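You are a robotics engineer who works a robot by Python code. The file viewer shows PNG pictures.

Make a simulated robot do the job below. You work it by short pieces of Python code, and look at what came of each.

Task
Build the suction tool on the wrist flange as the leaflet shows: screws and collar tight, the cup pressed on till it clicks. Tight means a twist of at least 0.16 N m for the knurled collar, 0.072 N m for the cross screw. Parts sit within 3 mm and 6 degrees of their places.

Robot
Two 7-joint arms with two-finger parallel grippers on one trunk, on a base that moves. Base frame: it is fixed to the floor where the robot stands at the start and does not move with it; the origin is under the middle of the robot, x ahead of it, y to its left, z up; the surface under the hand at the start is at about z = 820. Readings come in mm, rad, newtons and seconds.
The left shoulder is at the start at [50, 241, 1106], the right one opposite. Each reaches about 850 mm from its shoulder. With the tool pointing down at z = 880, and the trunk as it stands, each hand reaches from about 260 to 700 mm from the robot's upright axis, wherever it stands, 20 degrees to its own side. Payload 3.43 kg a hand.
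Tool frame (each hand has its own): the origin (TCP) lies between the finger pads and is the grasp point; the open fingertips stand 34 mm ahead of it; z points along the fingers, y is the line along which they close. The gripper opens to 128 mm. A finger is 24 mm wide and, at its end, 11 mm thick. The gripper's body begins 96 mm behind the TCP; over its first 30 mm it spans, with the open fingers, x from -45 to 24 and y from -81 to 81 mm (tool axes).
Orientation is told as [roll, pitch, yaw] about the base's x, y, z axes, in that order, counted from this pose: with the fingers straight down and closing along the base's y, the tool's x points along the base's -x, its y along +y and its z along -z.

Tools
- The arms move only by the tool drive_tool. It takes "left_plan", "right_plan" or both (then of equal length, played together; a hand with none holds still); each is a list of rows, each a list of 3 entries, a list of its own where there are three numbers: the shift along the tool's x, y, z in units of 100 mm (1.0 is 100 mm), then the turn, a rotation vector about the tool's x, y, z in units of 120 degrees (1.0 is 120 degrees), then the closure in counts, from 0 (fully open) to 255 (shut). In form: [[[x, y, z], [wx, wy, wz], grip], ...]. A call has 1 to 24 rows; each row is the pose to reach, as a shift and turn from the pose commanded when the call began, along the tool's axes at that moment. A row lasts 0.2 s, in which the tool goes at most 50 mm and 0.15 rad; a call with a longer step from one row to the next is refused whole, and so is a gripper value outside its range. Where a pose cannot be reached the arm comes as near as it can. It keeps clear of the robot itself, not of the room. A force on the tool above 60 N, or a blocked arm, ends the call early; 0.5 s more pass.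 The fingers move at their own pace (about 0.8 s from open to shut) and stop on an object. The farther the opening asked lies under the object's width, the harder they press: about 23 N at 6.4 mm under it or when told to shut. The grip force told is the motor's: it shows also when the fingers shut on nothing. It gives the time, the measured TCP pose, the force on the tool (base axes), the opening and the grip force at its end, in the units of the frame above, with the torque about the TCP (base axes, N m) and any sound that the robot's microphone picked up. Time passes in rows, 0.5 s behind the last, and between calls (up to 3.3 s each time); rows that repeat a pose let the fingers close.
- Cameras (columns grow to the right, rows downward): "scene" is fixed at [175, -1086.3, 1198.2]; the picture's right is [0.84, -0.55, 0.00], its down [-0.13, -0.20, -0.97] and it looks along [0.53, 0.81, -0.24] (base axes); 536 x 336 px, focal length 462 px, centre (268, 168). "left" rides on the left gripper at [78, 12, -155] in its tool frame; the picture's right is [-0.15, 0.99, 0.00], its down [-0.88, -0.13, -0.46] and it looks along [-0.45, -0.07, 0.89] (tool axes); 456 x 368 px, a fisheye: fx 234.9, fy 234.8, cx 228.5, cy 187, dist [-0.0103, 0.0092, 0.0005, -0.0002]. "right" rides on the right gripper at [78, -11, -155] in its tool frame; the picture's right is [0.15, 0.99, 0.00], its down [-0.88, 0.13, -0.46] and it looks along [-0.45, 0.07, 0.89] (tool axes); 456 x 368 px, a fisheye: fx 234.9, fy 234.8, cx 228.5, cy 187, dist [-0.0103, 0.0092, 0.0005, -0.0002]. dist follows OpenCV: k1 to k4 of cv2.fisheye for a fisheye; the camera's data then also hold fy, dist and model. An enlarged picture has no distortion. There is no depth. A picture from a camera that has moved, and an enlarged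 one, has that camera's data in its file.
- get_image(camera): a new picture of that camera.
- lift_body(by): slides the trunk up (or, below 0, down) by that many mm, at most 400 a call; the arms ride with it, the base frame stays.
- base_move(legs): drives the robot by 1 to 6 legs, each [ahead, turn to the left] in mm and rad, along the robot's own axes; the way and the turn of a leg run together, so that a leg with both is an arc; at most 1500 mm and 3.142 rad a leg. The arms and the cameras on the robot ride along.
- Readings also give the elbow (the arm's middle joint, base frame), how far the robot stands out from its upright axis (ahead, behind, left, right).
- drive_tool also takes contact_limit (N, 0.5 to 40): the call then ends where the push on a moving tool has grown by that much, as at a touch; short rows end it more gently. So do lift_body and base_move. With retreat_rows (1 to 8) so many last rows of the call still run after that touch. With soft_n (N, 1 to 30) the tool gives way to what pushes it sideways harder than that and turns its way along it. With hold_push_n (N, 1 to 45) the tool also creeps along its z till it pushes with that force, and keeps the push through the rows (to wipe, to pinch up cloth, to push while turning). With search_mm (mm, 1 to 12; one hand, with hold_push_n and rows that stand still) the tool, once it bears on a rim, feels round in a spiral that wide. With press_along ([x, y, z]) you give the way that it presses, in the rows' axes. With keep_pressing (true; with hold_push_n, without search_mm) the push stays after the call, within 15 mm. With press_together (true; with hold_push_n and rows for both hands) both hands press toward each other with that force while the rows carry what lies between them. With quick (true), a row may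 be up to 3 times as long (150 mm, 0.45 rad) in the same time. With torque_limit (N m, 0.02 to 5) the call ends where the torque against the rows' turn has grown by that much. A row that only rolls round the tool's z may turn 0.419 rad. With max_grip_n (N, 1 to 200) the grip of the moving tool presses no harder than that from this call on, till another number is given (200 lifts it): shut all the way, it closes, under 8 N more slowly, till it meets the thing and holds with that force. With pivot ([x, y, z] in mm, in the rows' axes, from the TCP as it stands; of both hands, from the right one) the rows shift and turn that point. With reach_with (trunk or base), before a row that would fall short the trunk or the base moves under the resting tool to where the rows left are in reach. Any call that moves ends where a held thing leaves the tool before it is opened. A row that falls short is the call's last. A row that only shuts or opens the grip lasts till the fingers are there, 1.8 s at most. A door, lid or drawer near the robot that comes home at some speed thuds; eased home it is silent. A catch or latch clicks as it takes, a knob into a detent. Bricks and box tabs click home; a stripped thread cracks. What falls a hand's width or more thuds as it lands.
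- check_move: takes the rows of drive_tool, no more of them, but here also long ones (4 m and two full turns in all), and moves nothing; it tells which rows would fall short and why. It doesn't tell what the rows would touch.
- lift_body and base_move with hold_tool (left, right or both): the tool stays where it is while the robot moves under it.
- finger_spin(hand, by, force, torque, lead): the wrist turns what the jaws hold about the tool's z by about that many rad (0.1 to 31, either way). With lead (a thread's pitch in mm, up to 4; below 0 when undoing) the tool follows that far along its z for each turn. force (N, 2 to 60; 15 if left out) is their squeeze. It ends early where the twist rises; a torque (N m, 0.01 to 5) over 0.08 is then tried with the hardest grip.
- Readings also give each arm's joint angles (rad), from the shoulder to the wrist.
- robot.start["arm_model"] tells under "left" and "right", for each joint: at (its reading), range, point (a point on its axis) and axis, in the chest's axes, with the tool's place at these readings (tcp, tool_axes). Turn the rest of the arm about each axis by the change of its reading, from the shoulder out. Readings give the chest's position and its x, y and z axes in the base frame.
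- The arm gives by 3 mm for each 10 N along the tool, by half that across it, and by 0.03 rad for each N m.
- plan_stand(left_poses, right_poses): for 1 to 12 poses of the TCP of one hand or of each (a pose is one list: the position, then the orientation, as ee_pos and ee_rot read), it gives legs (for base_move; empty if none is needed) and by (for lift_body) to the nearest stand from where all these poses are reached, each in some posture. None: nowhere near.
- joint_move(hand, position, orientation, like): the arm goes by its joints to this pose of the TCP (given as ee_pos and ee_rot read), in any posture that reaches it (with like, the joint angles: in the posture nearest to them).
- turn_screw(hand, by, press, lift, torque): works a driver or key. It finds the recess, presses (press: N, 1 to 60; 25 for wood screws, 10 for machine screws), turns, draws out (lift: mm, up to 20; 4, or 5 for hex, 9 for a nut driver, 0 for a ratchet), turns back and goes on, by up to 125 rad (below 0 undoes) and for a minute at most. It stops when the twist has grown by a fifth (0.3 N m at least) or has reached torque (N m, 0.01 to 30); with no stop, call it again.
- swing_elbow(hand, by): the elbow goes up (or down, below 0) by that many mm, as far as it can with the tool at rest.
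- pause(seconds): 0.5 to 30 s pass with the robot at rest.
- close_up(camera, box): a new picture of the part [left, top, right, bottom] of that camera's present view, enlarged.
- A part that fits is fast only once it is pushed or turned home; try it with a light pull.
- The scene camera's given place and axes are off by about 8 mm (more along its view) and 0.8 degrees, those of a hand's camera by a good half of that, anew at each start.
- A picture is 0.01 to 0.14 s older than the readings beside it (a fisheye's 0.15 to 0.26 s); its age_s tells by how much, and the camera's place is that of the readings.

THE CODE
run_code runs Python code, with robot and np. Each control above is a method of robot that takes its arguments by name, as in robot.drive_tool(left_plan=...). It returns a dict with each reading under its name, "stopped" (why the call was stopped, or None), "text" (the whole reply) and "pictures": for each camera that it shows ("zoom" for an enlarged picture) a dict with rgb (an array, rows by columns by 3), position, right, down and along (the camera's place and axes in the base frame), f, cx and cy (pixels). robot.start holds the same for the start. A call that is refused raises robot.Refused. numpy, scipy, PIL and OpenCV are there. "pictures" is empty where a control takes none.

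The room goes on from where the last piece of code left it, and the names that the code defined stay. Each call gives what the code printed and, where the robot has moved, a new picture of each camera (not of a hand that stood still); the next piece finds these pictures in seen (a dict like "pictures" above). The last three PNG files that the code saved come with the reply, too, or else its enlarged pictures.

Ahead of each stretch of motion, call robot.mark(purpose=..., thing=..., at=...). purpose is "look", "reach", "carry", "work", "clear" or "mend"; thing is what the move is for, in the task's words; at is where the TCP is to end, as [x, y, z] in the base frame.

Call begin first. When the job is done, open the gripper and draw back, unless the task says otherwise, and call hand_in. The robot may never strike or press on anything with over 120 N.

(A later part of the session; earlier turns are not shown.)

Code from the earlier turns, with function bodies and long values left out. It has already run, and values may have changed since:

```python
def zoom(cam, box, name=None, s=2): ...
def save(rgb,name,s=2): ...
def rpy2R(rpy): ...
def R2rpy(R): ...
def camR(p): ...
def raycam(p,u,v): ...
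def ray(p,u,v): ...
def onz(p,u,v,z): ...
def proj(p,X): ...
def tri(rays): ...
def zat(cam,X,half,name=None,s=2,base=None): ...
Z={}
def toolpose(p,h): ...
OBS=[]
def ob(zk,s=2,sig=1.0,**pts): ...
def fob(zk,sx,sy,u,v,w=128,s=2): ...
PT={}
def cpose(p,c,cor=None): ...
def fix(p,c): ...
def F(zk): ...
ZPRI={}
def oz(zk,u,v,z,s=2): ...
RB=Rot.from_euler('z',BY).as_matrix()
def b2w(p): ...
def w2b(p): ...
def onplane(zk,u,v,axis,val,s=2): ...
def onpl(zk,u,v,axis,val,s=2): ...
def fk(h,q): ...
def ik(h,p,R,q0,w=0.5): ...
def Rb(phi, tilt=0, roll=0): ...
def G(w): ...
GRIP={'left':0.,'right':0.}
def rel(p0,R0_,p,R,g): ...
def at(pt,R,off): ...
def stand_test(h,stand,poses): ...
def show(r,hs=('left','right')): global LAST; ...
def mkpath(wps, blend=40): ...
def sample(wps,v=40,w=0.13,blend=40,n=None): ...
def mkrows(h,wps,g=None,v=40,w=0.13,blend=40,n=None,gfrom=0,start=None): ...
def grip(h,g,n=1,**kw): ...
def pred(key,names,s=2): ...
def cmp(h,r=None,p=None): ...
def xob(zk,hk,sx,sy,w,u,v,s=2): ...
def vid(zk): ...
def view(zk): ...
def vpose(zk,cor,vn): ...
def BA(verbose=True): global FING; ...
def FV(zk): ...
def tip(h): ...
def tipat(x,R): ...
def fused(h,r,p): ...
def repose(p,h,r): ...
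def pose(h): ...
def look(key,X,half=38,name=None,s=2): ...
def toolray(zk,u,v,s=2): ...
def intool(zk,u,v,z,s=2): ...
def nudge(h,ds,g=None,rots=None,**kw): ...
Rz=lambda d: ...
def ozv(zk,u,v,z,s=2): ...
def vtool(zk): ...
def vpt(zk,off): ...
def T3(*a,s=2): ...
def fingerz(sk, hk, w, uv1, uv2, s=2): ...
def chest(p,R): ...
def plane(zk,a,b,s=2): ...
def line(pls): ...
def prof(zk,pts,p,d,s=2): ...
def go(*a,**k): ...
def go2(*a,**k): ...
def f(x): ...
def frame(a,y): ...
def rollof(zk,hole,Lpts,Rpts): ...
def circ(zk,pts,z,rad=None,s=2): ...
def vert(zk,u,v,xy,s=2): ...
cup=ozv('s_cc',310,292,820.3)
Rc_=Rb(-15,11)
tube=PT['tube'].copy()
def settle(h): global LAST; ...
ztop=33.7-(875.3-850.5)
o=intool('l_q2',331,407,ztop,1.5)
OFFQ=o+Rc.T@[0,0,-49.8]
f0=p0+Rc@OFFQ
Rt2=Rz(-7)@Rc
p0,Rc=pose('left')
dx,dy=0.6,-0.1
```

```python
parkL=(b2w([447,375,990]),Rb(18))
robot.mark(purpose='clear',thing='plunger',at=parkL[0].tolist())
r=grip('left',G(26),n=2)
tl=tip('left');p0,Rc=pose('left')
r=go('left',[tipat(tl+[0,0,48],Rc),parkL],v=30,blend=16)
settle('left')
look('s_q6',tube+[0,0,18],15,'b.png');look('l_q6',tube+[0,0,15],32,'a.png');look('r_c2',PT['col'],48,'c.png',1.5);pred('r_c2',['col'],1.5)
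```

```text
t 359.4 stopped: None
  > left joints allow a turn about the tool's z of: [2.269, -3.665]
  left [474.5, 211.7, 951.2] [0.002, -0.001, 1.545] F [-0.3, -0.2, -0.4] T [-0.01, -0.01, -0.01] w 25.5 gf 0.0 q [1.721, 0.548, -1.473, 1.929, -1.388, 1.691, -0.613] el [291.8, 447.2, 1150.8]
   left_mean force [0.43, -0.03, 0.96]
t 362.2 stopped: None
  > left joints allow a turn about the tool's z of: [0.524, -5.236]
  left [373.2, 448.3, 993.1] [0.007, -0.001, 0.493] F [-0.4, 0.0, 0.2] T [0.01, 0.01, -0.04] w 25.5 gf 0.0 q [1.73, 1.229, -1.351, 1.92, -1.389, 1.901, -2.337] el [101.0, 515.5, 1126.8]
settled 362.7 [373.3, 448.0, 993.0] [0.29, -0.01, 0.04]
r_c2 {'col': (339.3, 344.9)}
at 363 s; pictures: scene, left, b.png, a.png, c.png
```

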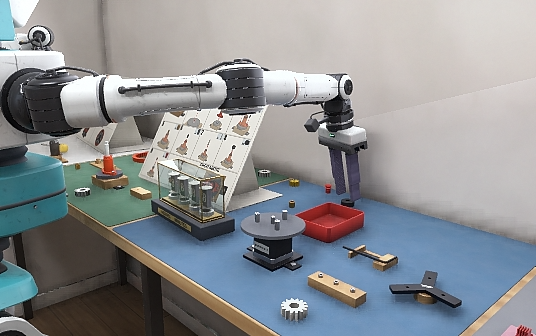

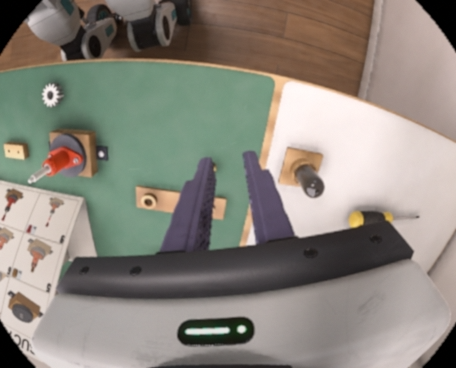

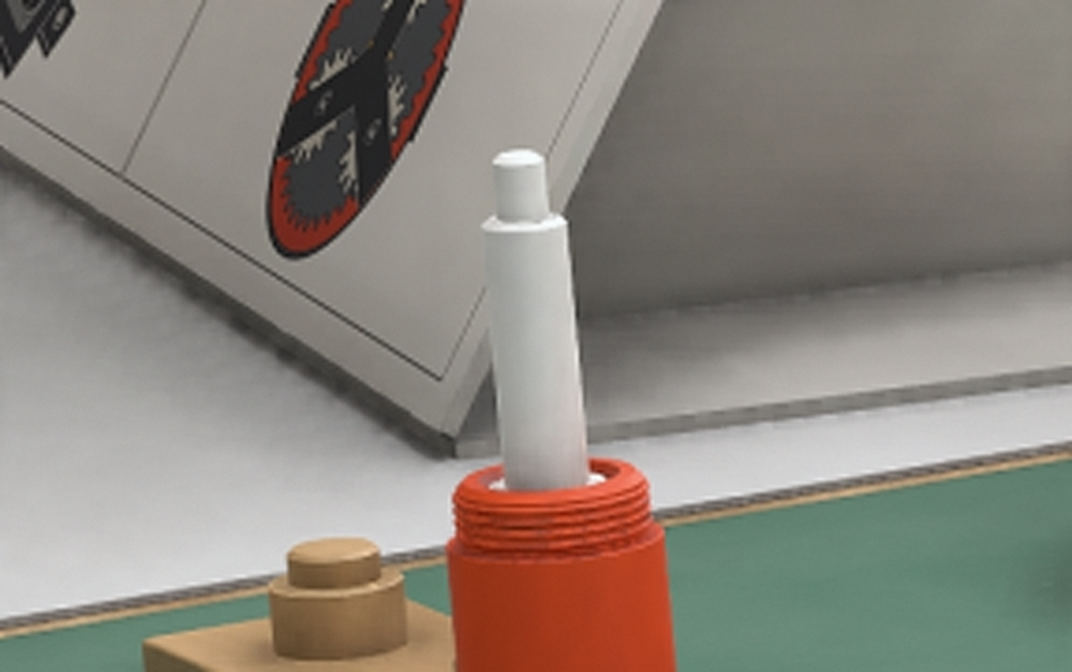

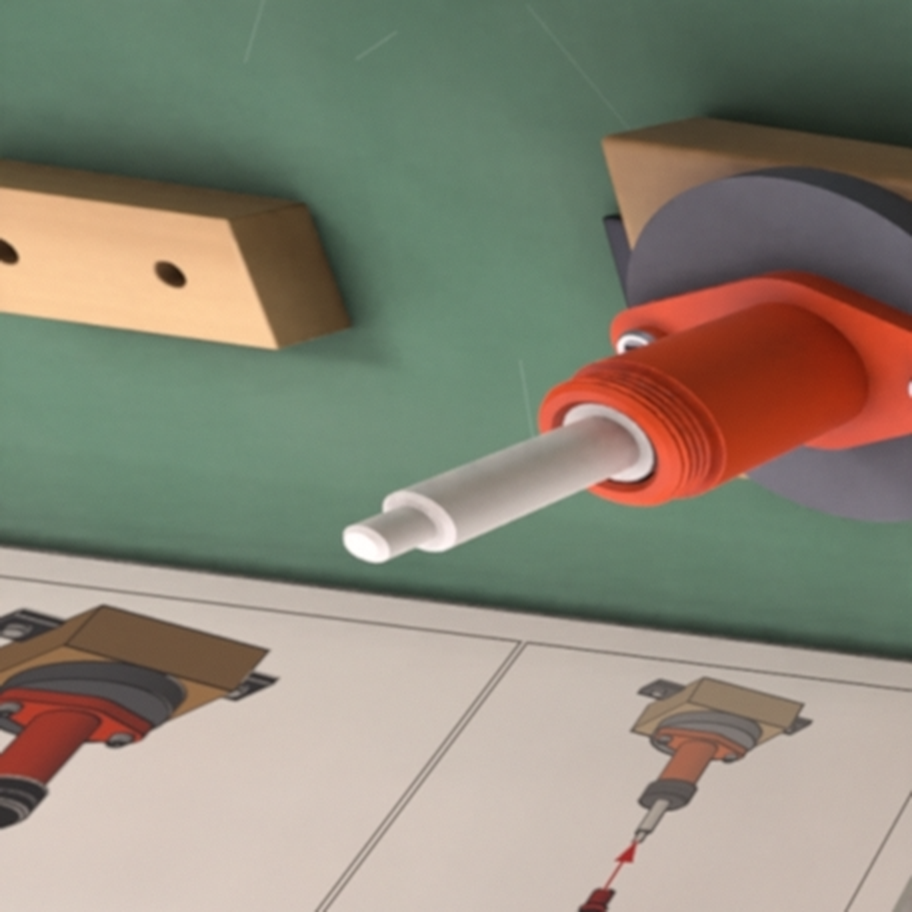

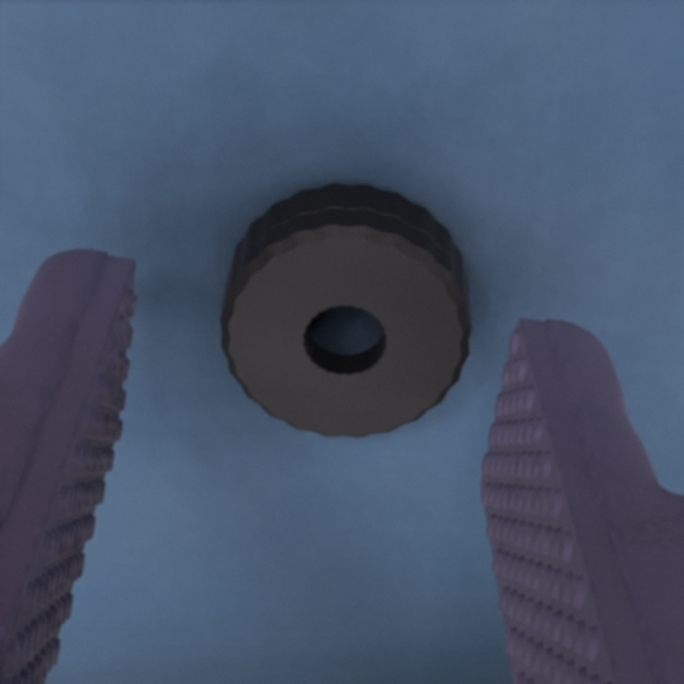

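```python
OBS[:]=[o for o in OBS if o[0]!='r_c1']
ob('r_c2',s=1.5,col=(345,340.5)); ob('l_q6',ptop=(363,543),bFR=(602,138),kFL=(229,218),kBL=(277,350));ob('s_q6',ptop=(518,156))
look('r_c2b',cup+[0,0,10],32);look('s_c2',PT['col']+[0,0,8],16,'c.png',1.5)
ZPRI['col']=(832.6,0.8)
BA(['col','ptop','tube'])
cc=PT['col'].copy(); print(cc-vpt('r_c2',[0,0,33.7]))
robot.mark(purpose='reach',thing='knurled collar',at=tipat([cc[0],cc[1],823.7],Rc_)[0].tolist())
r=go('right',[at([cc[0],cc[1],828],Rc_,[0,0,29.3])],g=G(42),v=8,contact_limit=3)
print(tip('right'))
r=grip('right',255,max_grip_n=200)
look('r_c3',cc,48,'a.png',1.5);look('s_c3',cc+[0,0,5],16,'b.png',1.5)
```

```text
scene [-3.43  1.56 -7.44] [-0.65 -0.42 -0.05] sd [1.52 1.62 1.47] [0.08 0.07 0.06]
left [ 0.25  2.32 -1.44] [ 0.19 -0.34  0.57] sd [0.33 0.44 0.46] [0.11 0.08 0.06]
right [ 2.62 -2.67  3.63] [ 0.04 -0.14 -0.65] sd [0.31 0.44 0.45] [0.12 0.08 0.06]
fing [11.68  0.79 33.57] cost 104.3
big [('r_f1', -1, 3.5), ('l_t4', 'r_t4', 2.9), ('l_t4', 'r_t4', 3.2)]
tube [474.97 212.19 903.79] [0.24 0.3  0.49]
col [ 919.38 -290.43  832.37] [0.87 0.75 0.69]
ptop [474.63 211.69 944.81] [0.36 0.68 0.51]
[  2.89   3.68 -12.83]
t 364.1 stopped: None
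  > right joints allow a turn about the tool's z of: [5.76, -0.175]
  right [916.0, -290.2, 858.6] [0.001, -0.189, -0.086] F [0.4, 0.0, 0.0] T [-0.01, 0.02, 0.0] w 41.4 gf 0.0 q [1.651, 0.899, -1.817, 0.819, -1.484, 1.299, -2.723] el [581.6, -362.2, 1119.2]
[ 921.67 -290.61  825.19]
t 365.1 stopped: None
  > right joints allow a turn about the tool's z of: [5.76, -0.175]
  right [914.1, -291.6, 858.2] [0.001, -0.189, -0.086] F [0.3, -0.1, -0.5] T [-0.04, 0.01, -0.02] w 32.2 gf 23.1 q [1.651, 0.901, -1.817, 0.819, -1.484, 1.297, -2.723] el [582.0, -361.4, 1117.7]
   right_mean force [-0.04, -0.05, 0.04]
at 365 s; pictures: scene, right, c.png, a.png, b.png
```

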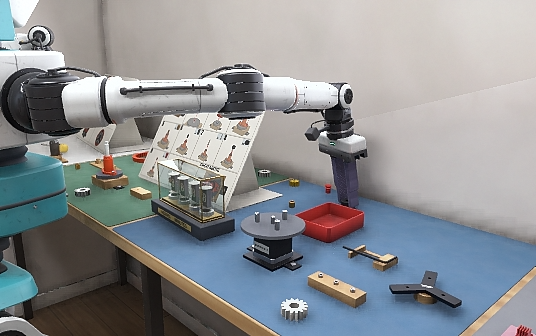

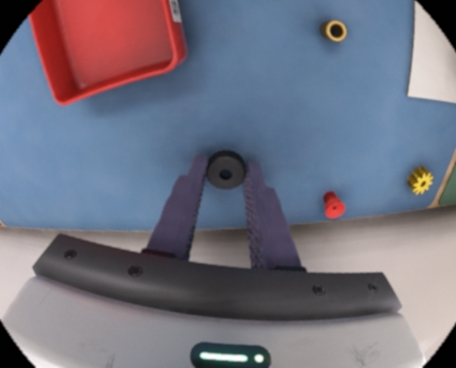

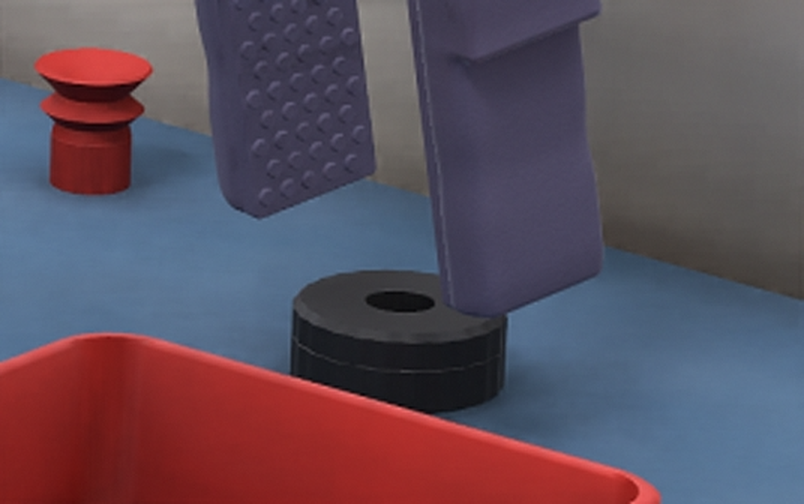

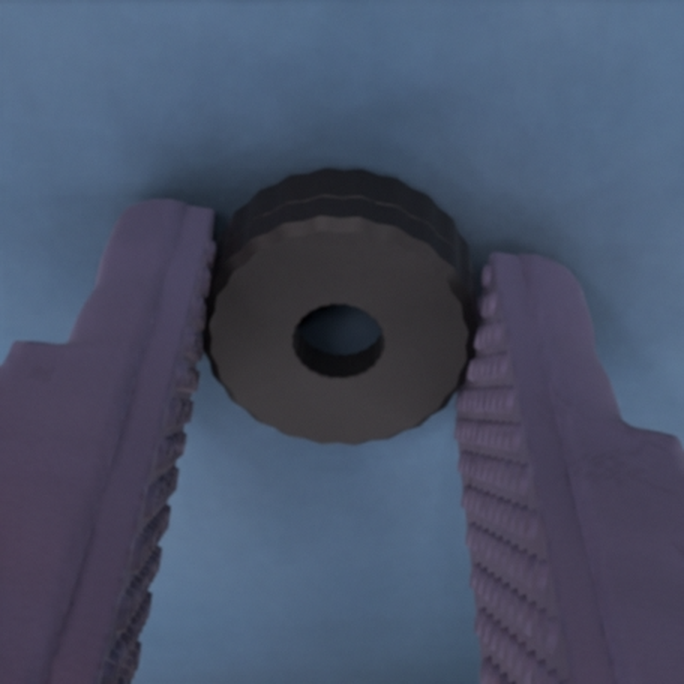

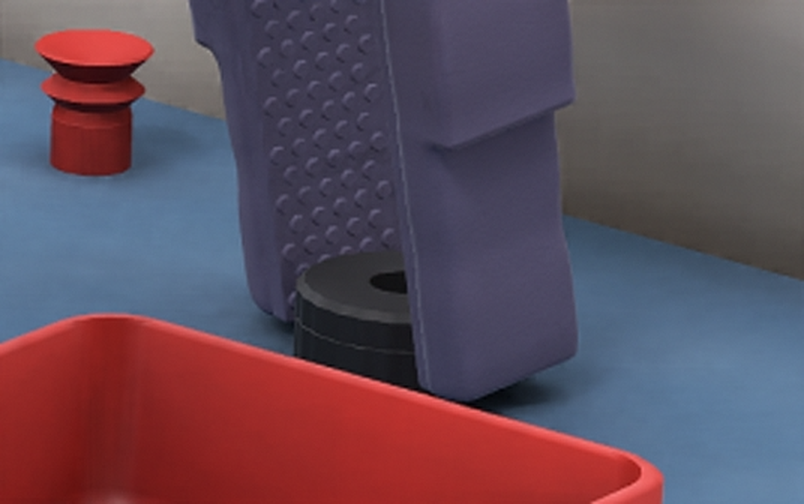

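```python
p0,Rc=pose('right'); ct=ozv('r_c3',338.5,340,832.4,1.5); OFFC=Rc.T@(ct-p0); print(OFFC); OFFC[1]=0
Rc2=Rz(82)@Rc; UPC=Rc.T@[0,0,1.]; pt_=PT['ptop'].copy()
robot.mark(purpose='carry',thing='knurled collar',at=at(tube+[0,0,11],Rc2,OFFC)[0].tolist())
r=go('right',[at(ct+[-8,0,60],Rc,OFFC),at(b2w([620,-430,1005]),Rz(20)@Rc,OFFC),at(b2w([530,-150,1010]),Rz(55)@Rc,OFFC),at(pt_+[2,-12,45],Rc2,OFFC),at(pt_+[0,0,7],Rc2,OFFC)],v=42,blend=45)
settle('right'); p0,Rc=pose('right'); print(pt_-(p0+Rc@OFFC),Rc@UPC)
look('r_c4',pt_,38,'a.png');look('s_c4',pt_-[0,0,12],15,'b.png');look('l_c4',pt_-[0,0,12],30,'c.png')
```

```text
[ 0.52 -0.04 25.85]
t 370.4 stopped: None
  > right joints allow a turn about the tool's z of: [6.109, -0.524]
  right [472.7, 204.9, 975.9] [-0.002, -0.188, 1.352] F [-0.1, 0.4, -0.8] T [0.08, 0.03, -0.02] w 32.2 gf 23.1 q [1.944, 0.07, -1.628, 1.655, -1.316, 1.363, -2.501] el [561.3, -117.9, 1216.2]
settled 370.9 [472.7, 204.8, 976.0] [-0.11, 0.01, -0.12]
[ 1.33  2.08 -5.5 ] [-0.  0.  1.]
at 371 s; pictures: scene, right, a.png, b.png, c.png
```

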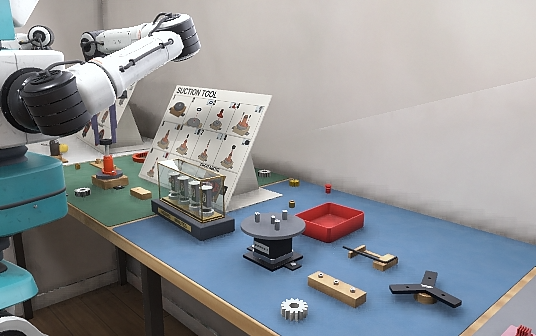

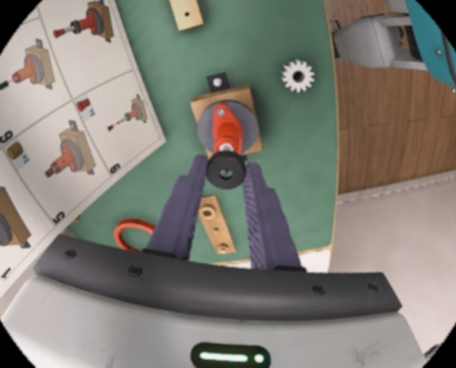

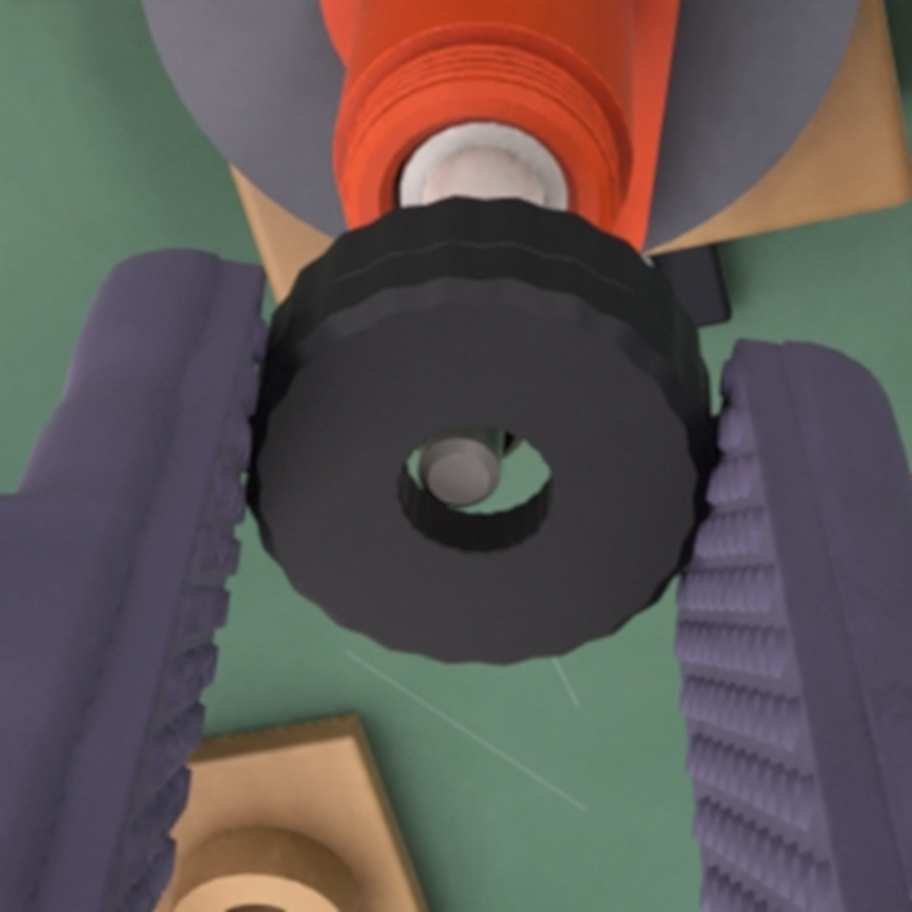

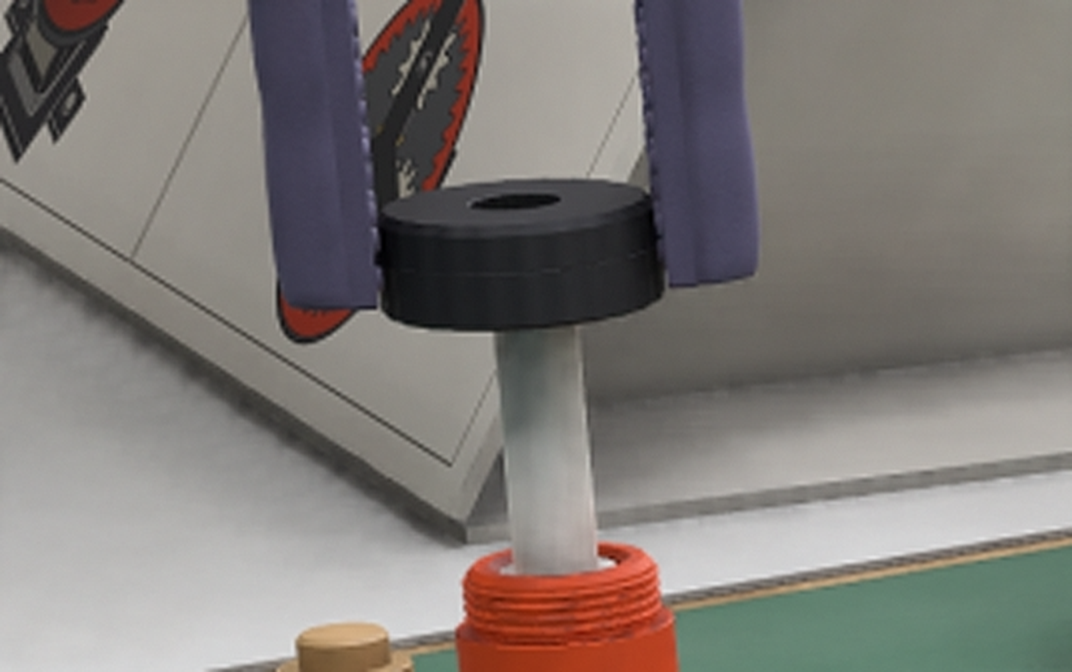

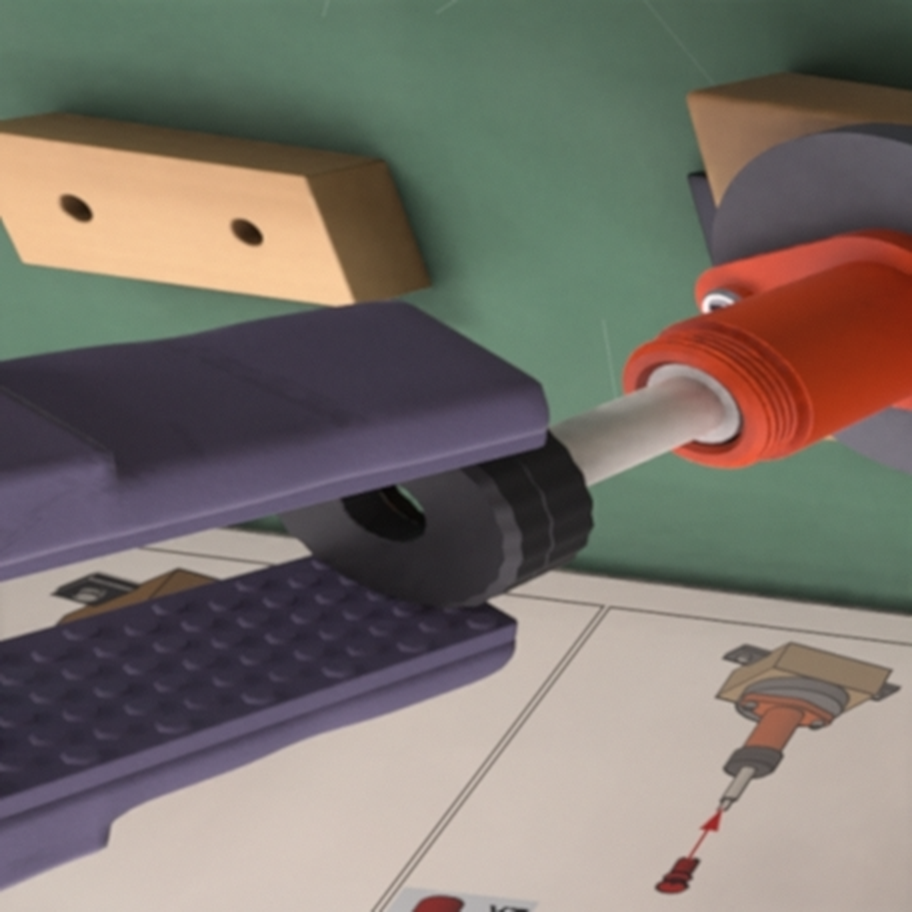

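```python
ob('r_c4',c4=(475,487),ptop=(459.5,477));ob('s_c4',c4=(516,201));ob('l_c4',c4=(384,508))
xob('s_c4','r_c4',1,1,32.2,377,307);xob('s_c4','r_c4',1,-1,32.2,670,288)
BA(['c4','ptop']); d=PT['ptop']-PT['c4']; print(d)
p,R=vtool('r_c4'); OFFC=R.T@(PT['c4']-p); print(OFFC)
assert np.hypot(*d[:2])<3.5
dx,dy=d[0],d[1]
r=nudge('right',[[dx*.7,dy*.7,0],[dx,dy,-0.5],[dx,dy,-3],[dx,dy,-6]],contact_limit=3)
settle('right')
look('r_c5',pt_,38,'a.png');look('s_c5',pt_-[0,0,12],15,'b.png')
```

```text
scene [-3.39  1.52 -7.35] [-0.65 -0.43 -0.05] sd [1.51 1.61 1.45] [0.08 0.07 0.06]
left [ 0.26  2.34 -1.48] [ 0.19 -0.34  0.57] sd [0.33 0.44 0.46] [0.11 0.08 0.05]
right [ 2.62 -2.68  3.6 ] [ 0.04 -0.14 -0.65] sd [0.3  0.44 0.45] [0.11 0.08 0.06]
fing [11.68  0.8  33.57] cost 105.4
big [('r_f1', -1, 3.5), ('l_t4', 'r_t4', 2.8), ('l_t4', 'r_t4', 3.2)]
ptop [474.69 211.88 944.88] [0.29 0.49 0.51]
c4 [473.08 209.07 950.41] [0.29 0.49 0.51]
[ 1.61  2.81 -5.53]
[ 0.85 -0.23 25.22]
t 372.1 stopped: None
  > right joints allow a turn about the tool's z of: [6.109, -0.524]
  right [473.3, 208.2, 966.4] [0.0, -0.188, 1.352] F [-0.3, 0.2, 0.2] T [-0.01, 0.0, -0.02] w 32.2 gf 23.1 q [1.93, 0.061, -1.639, 1.644, -1.328, 1.353, -2.505] el [564.5, -118.6, 1214.4]
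settled 372.6 [473.3, 208.0, 966.4] [0.07, 0.03, -0.15]
at 373 s; pictures: scene, right, a.png, b.png
```

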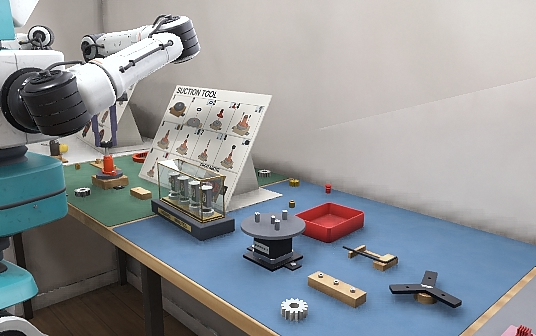

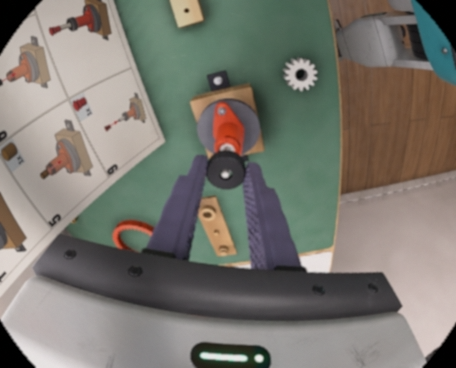

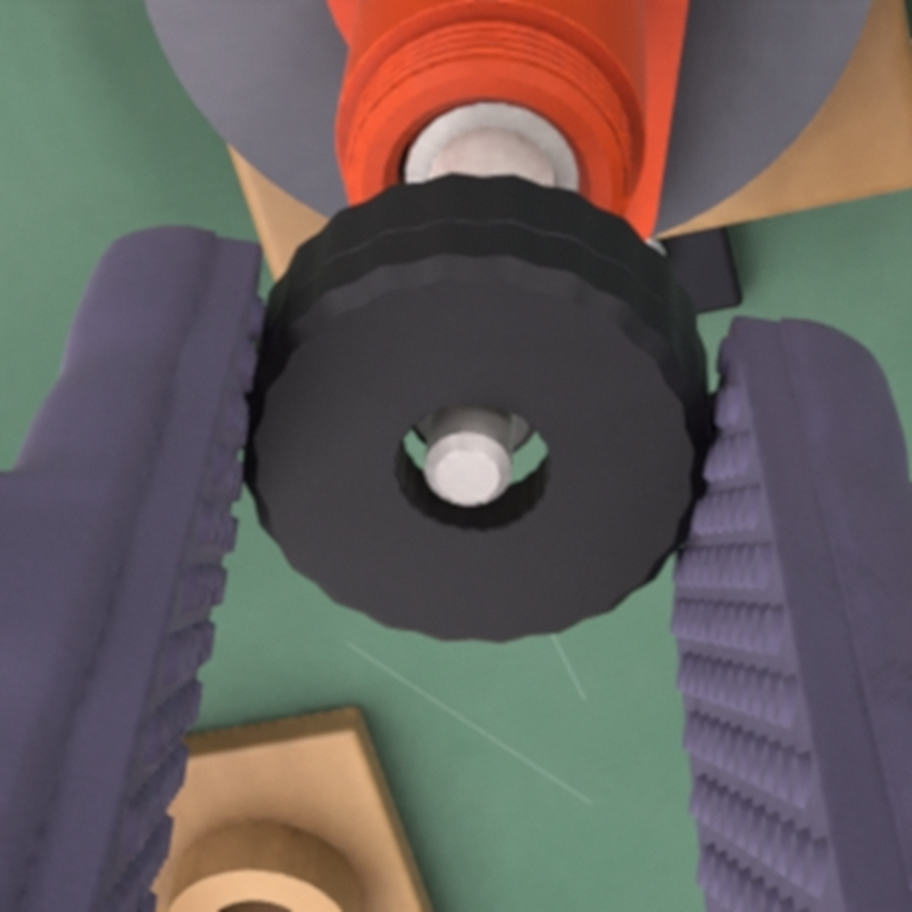

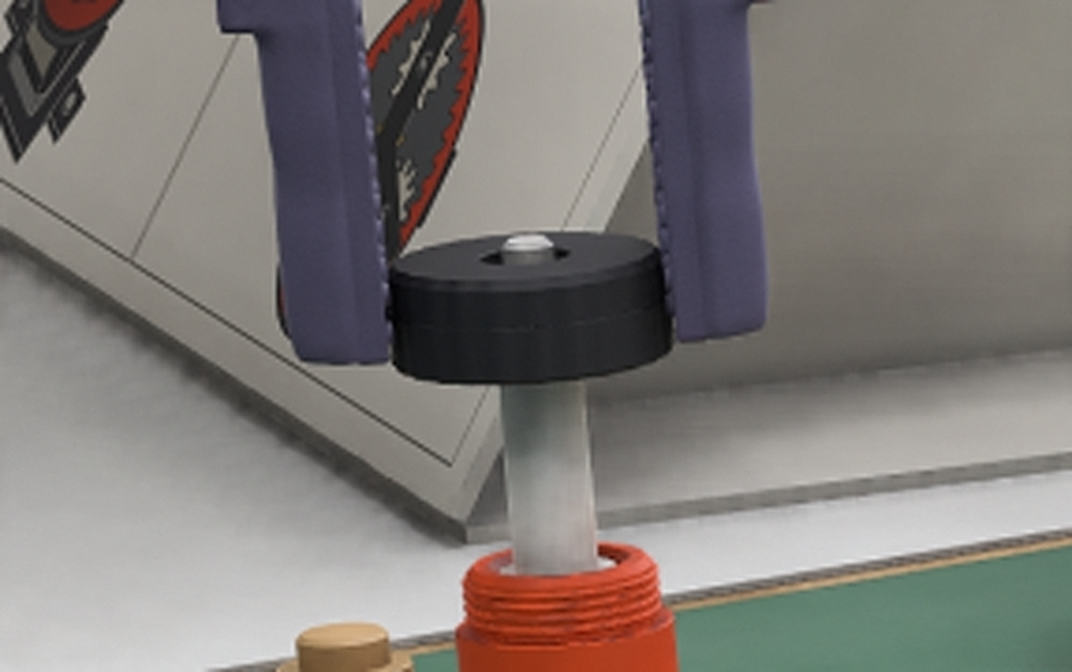

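```python
d=T3(('r_c5',466.5,476),('s_c5',527,241))-T3(('r_c5',472,465),('s_c5',525,254)); print(d)
assert np.hypot(*d[:2])<1.2
dx,dy=d[0],d[1]
r=nudge('right',[[dx,dy,-1],[dx,dy,-3],[dx,dy,-6]]+[[dx+.3*k/5,dy+.3*k/5,-6-4*k] for k in range(1,6)]+[[dx+.3,dy+.3,-28],[dx+.3,dy+.3,-29.5],[dx+.3,dy+.3,-31]],contact_limit=3.5)
settle('right')
look('r_c6',tube+[0,0,15],42,'a.png',1.5);look('s_c6',tube+[0,0,18],15,'b.png');look('l_c6',tube+[0,0,15],30,'c.png',1.5)
```

```text
[ 0.31 -0.24  1.65]
t 375.3 stopped: stopped in row 11 (right hand): the force on the tool changed by as much as was asked; the commanded pose now lies on the row's line, as far along as the tool got
  > right joints allow a turn about the tool's z of: [5.934, -0.524]
  > stopped in row 11 (right hand): the force on the tool changed by as much as was asked; the commanded pose now lies on the row's line, as far along as the tool got
  right [474.3, 208.8, 938.8] [0.0, -0.188, 1.352] F [-0.5, 0.7, 0.1] T [0.03, 0.03, -0.02] w 32.2 gf 23.1 q [1.887, 0.061, -1.679, 1.67, -1.381, 1.309, -2.484] el [567.6, -115.1, 1199.2]
settled 375.8 [474.4, 208.9, 938.8] [-0.92, -1.12, -0.13]
at 376 s; pictures: scene, right, a.png, b.png, c.png
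```

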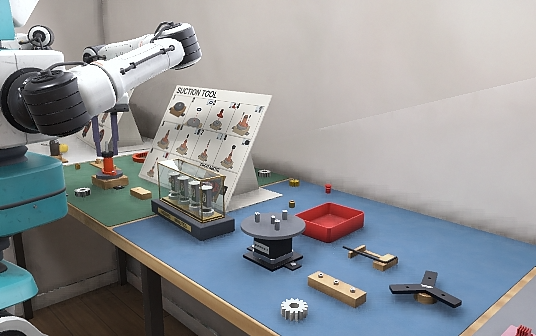

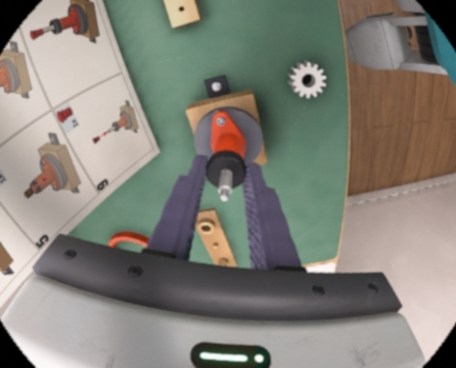

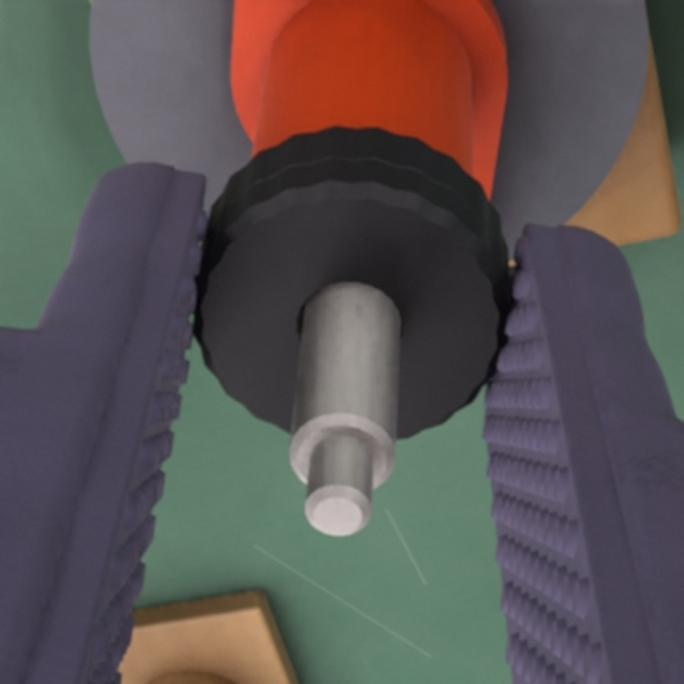

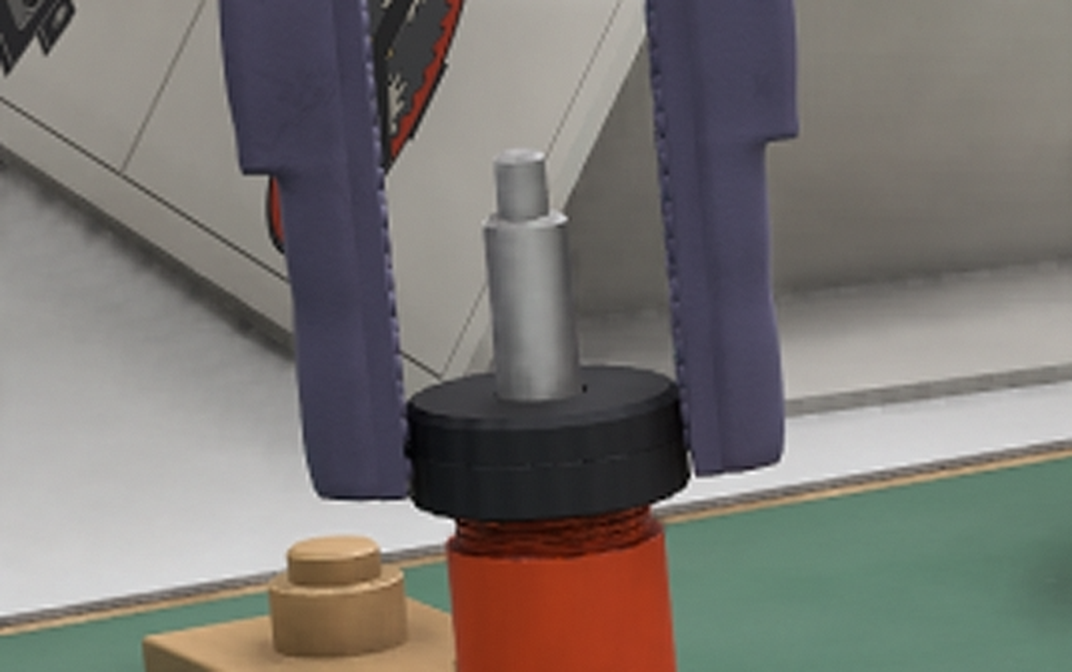

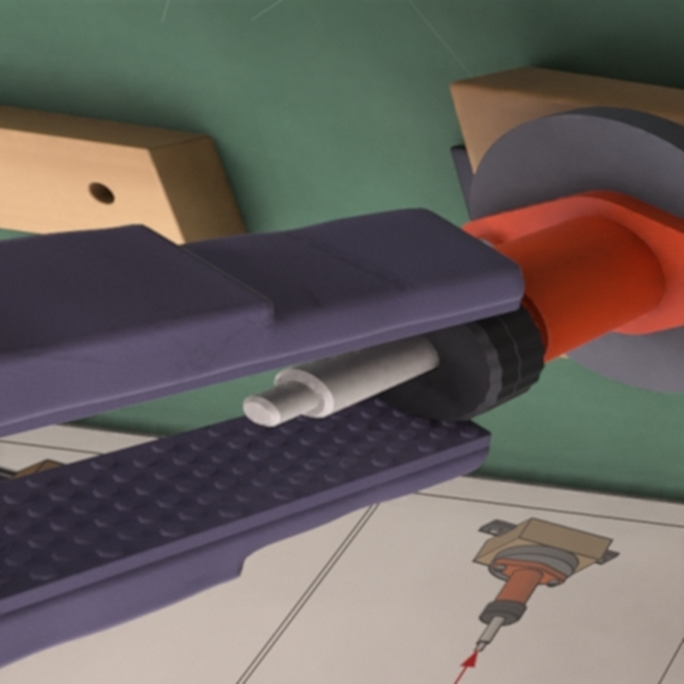

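```python
ctop=vert('s_c6',542,392,tube); print(ctop)
p0,Rc=pose('right'); c0=p0+Rc@OFFC; print(c0)
Rv=Rb(72); axy=(c0[:2]+tube[:2])/2-[0.1,0.1]
robot.mark(purpose='work',thing='knurled collar',at=[float(axy[0]),float(axy[1]),934])
pv=np.array([axy[0],axy[1],c0[2]-9+33.7])
rows=[rel(p0,Rc,p0,Rc,G(41))]*2+mkrows('right',[(pv,Rv)],g=G(41),w=0.09)
print(robot.check_move(right_plan=rows)['text'])
r=show(robot.drive_tool(right_plan=rows),('right',)); GRIP['right']=G(41)
settle('right')
look('r_c7',tube+[0,0,15],42,'a.png',1.5);look('s_c7',tube+[0,0,18],15,'b.png')
```

```text
[  0.01 914.43]
[475.17 212.61 913.99]
every row is in reach
t 377.8 stopped: None
  > right joints allow a turn about the tool's z of: [4.189, -0.349]
  right [475.4, 212.6, 939.8] [-0.001, -0.006, 1.432] F [0.2, -0.4, 0.1] T [-0.01, 0.01, 0.0] w 40.9 gf 0.0 q [1.868, -0.065, -1.677, 1.443, -1.264, 1.485, -2.681] el [551.6, -78.8, 1192.0]
settled 378.3 [475.1, 212.6, 939.6] [0.04, 0.27, 0.1]
at 378 s; pictures: scene, right, a.png, b.png
```

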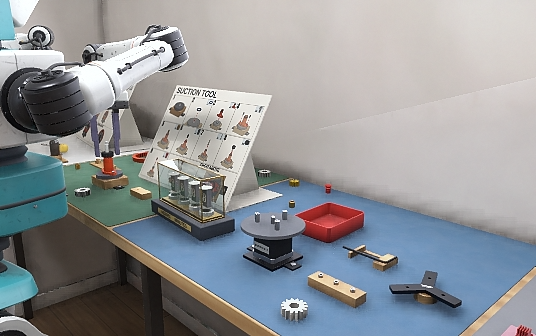

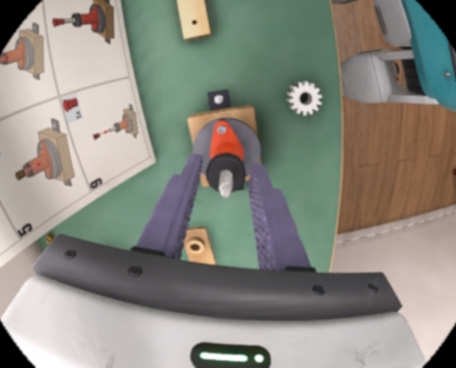

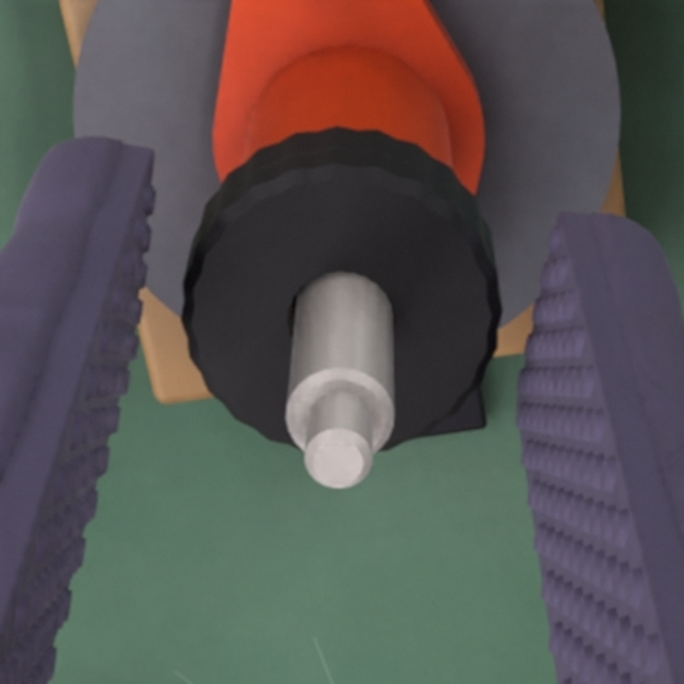

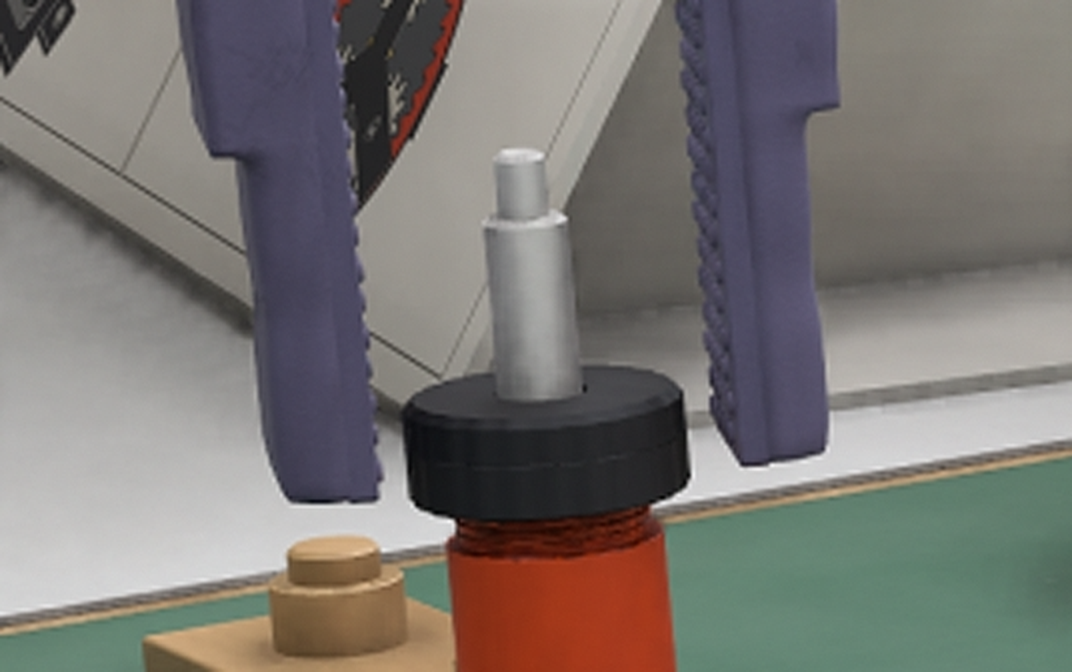

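```python
o=intool('r_c7',342,313,25.3,1.5); print(o); assert np.hypot(*o[:2])<1.5
r=show(robot.finger_spin(hand='right',by=28,force=15,torque=0.3,lead=1.5),('right',))
GRIP['right']=G(r['right_gripper_width'])
look('r_c8',tube+[0,0,15],42,'a.png',1.5);look('s_c8',tube+[0,0,18],15,'b.png')
```

```text
[-0.03  0.21 25.3 ]
t 429.2 stopped: the twist at the wrist rose to the torque asked for
  > fingers rolled: 19.635
  > strokes: 9
  > stopped: the twist at the wrist rose to the torque asked for
  right [475.6, 212.6, 933.2] [0.01, -0.015, 0.569] F [-0.2, 0.5, 0.6] T [0.01, 0.0, -0.01] w 49.5 gf 0.1 q [1.695, -0.058, -1.499, 1.457, -1.468, 1.637, -1.775] el [559.7, -76.7, 1147.2]
   right_mean force [-0.13, -0.41, 0.12]
at 429 s; pictures: scene, right, a.png, b.png
```

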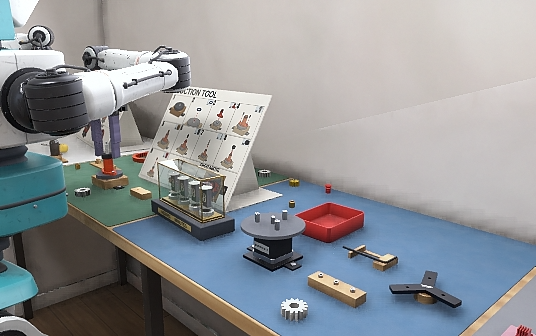

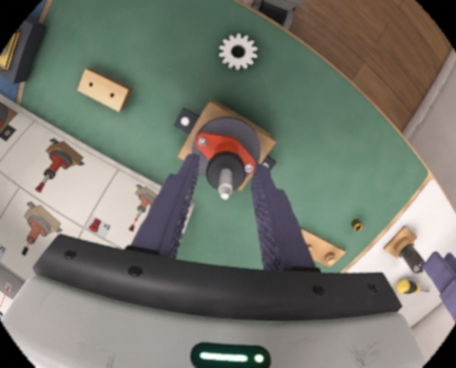

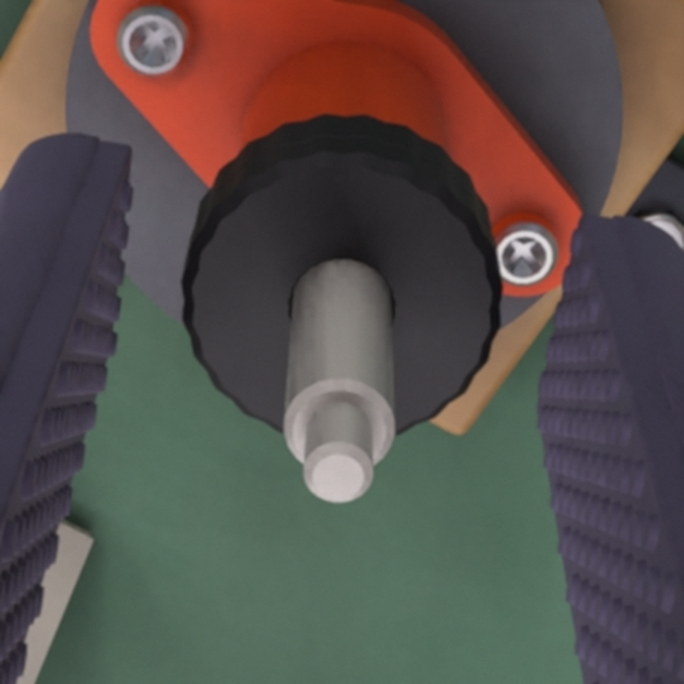

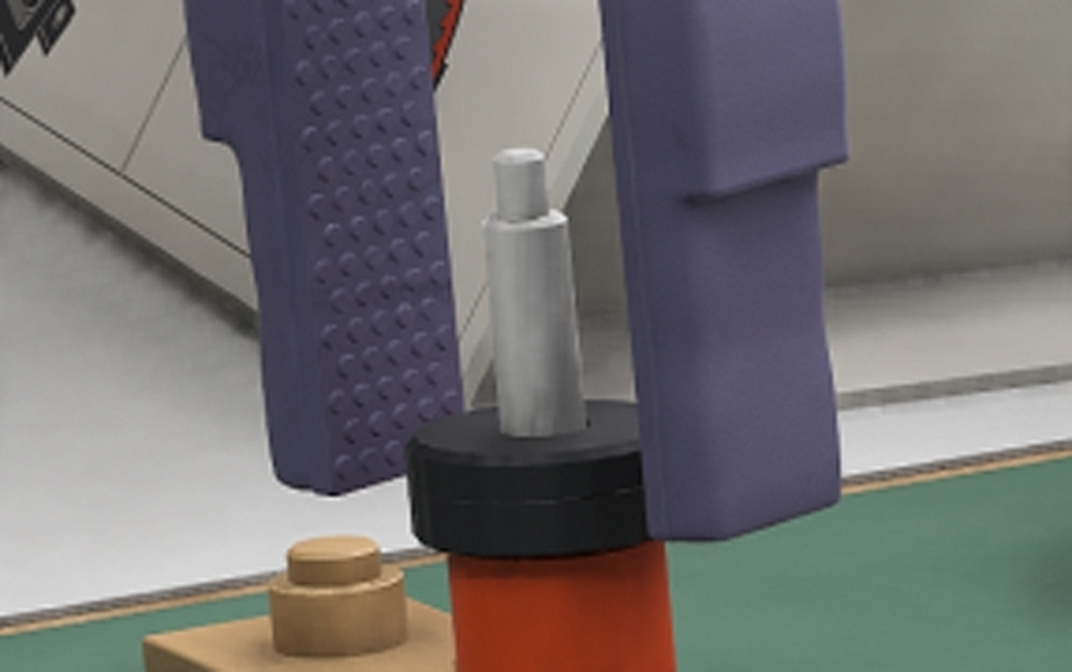

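```python
im=Z['r_c2b']['rgb'].astype(int); save(Z['r_c2b']['rgb'],'a.png')
HP=np.array([[x,y,z] for x in (-45,24) for y in (-81,0,81) for z in (-96,-126,-160)]+[[x,y,z] for x in (60,100) for y in (-35,12) for z in (-135,-180)]+[[x,y,34] for x in (-12,12) for y in (-30,30)]+[[50*np.cos(a),50*np.sin(a),z] for a in np.arange(8)*np.pi/4 for z in (-200,-236,-275)])
def clear(h,wps,blend=40):
    P,Rs_=mkpath([pose(h)]+wps,blend); m=[1e9]*3
    A=np.array([608,820.]);B=np.array([757,1084.])
    for p,R in zip(P[::5],Rs_[::5].as_matrix()):
        Q=(RB.T@(p[:,None]+R@HP.T)).T; uz=Q[:,[0,2]]; t=np.clip((uz-A)@(B-A)/((B-A)@(B-A)),0,1)
        d=np.hypot(np.linalg.norm(uz-A-t[:,None]*(B-A),axis=1),np.maximum(0,np.maximum(-277-Q[:,1],Q[:,1]-150)))
        dc=np.linalg.norm(np.maximum(0,np.maximum(np.array([466,-382,820])-Q,Q-np.array([544,-144,950]))),axis=1)
        m=[min(m[0],d.min()),min(m[1],930-Q[:,0].max()),min(m[2],dc.min())]
    return np.round(m)
Rcup=Rb(6,27); OFFU=np.array([0,0,22.]); lip=b2w([894,-353,841]); tr=tip('right'); p0,Rc=pose('right')
wps=[tipat(tr+[0,0,75],Rb(30)),tipat(b2w([530,-170,1010]),Rb(20,5)),tipat(b2w([640,-440,1000]),Rb(0,15)),at(b2w([830,-410,915]),Rb(3,27),OFFU),at(lip+[-8,-1,32],Rcup,OFFU)]
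print(clear('right',wps,50)); go('right',wps,g=G(31),v=44,blend=50,dry=True)
```

```text
[32. 29. 52.]
24 every row is in reach
at 429 s; pictures: scene, a.png
```

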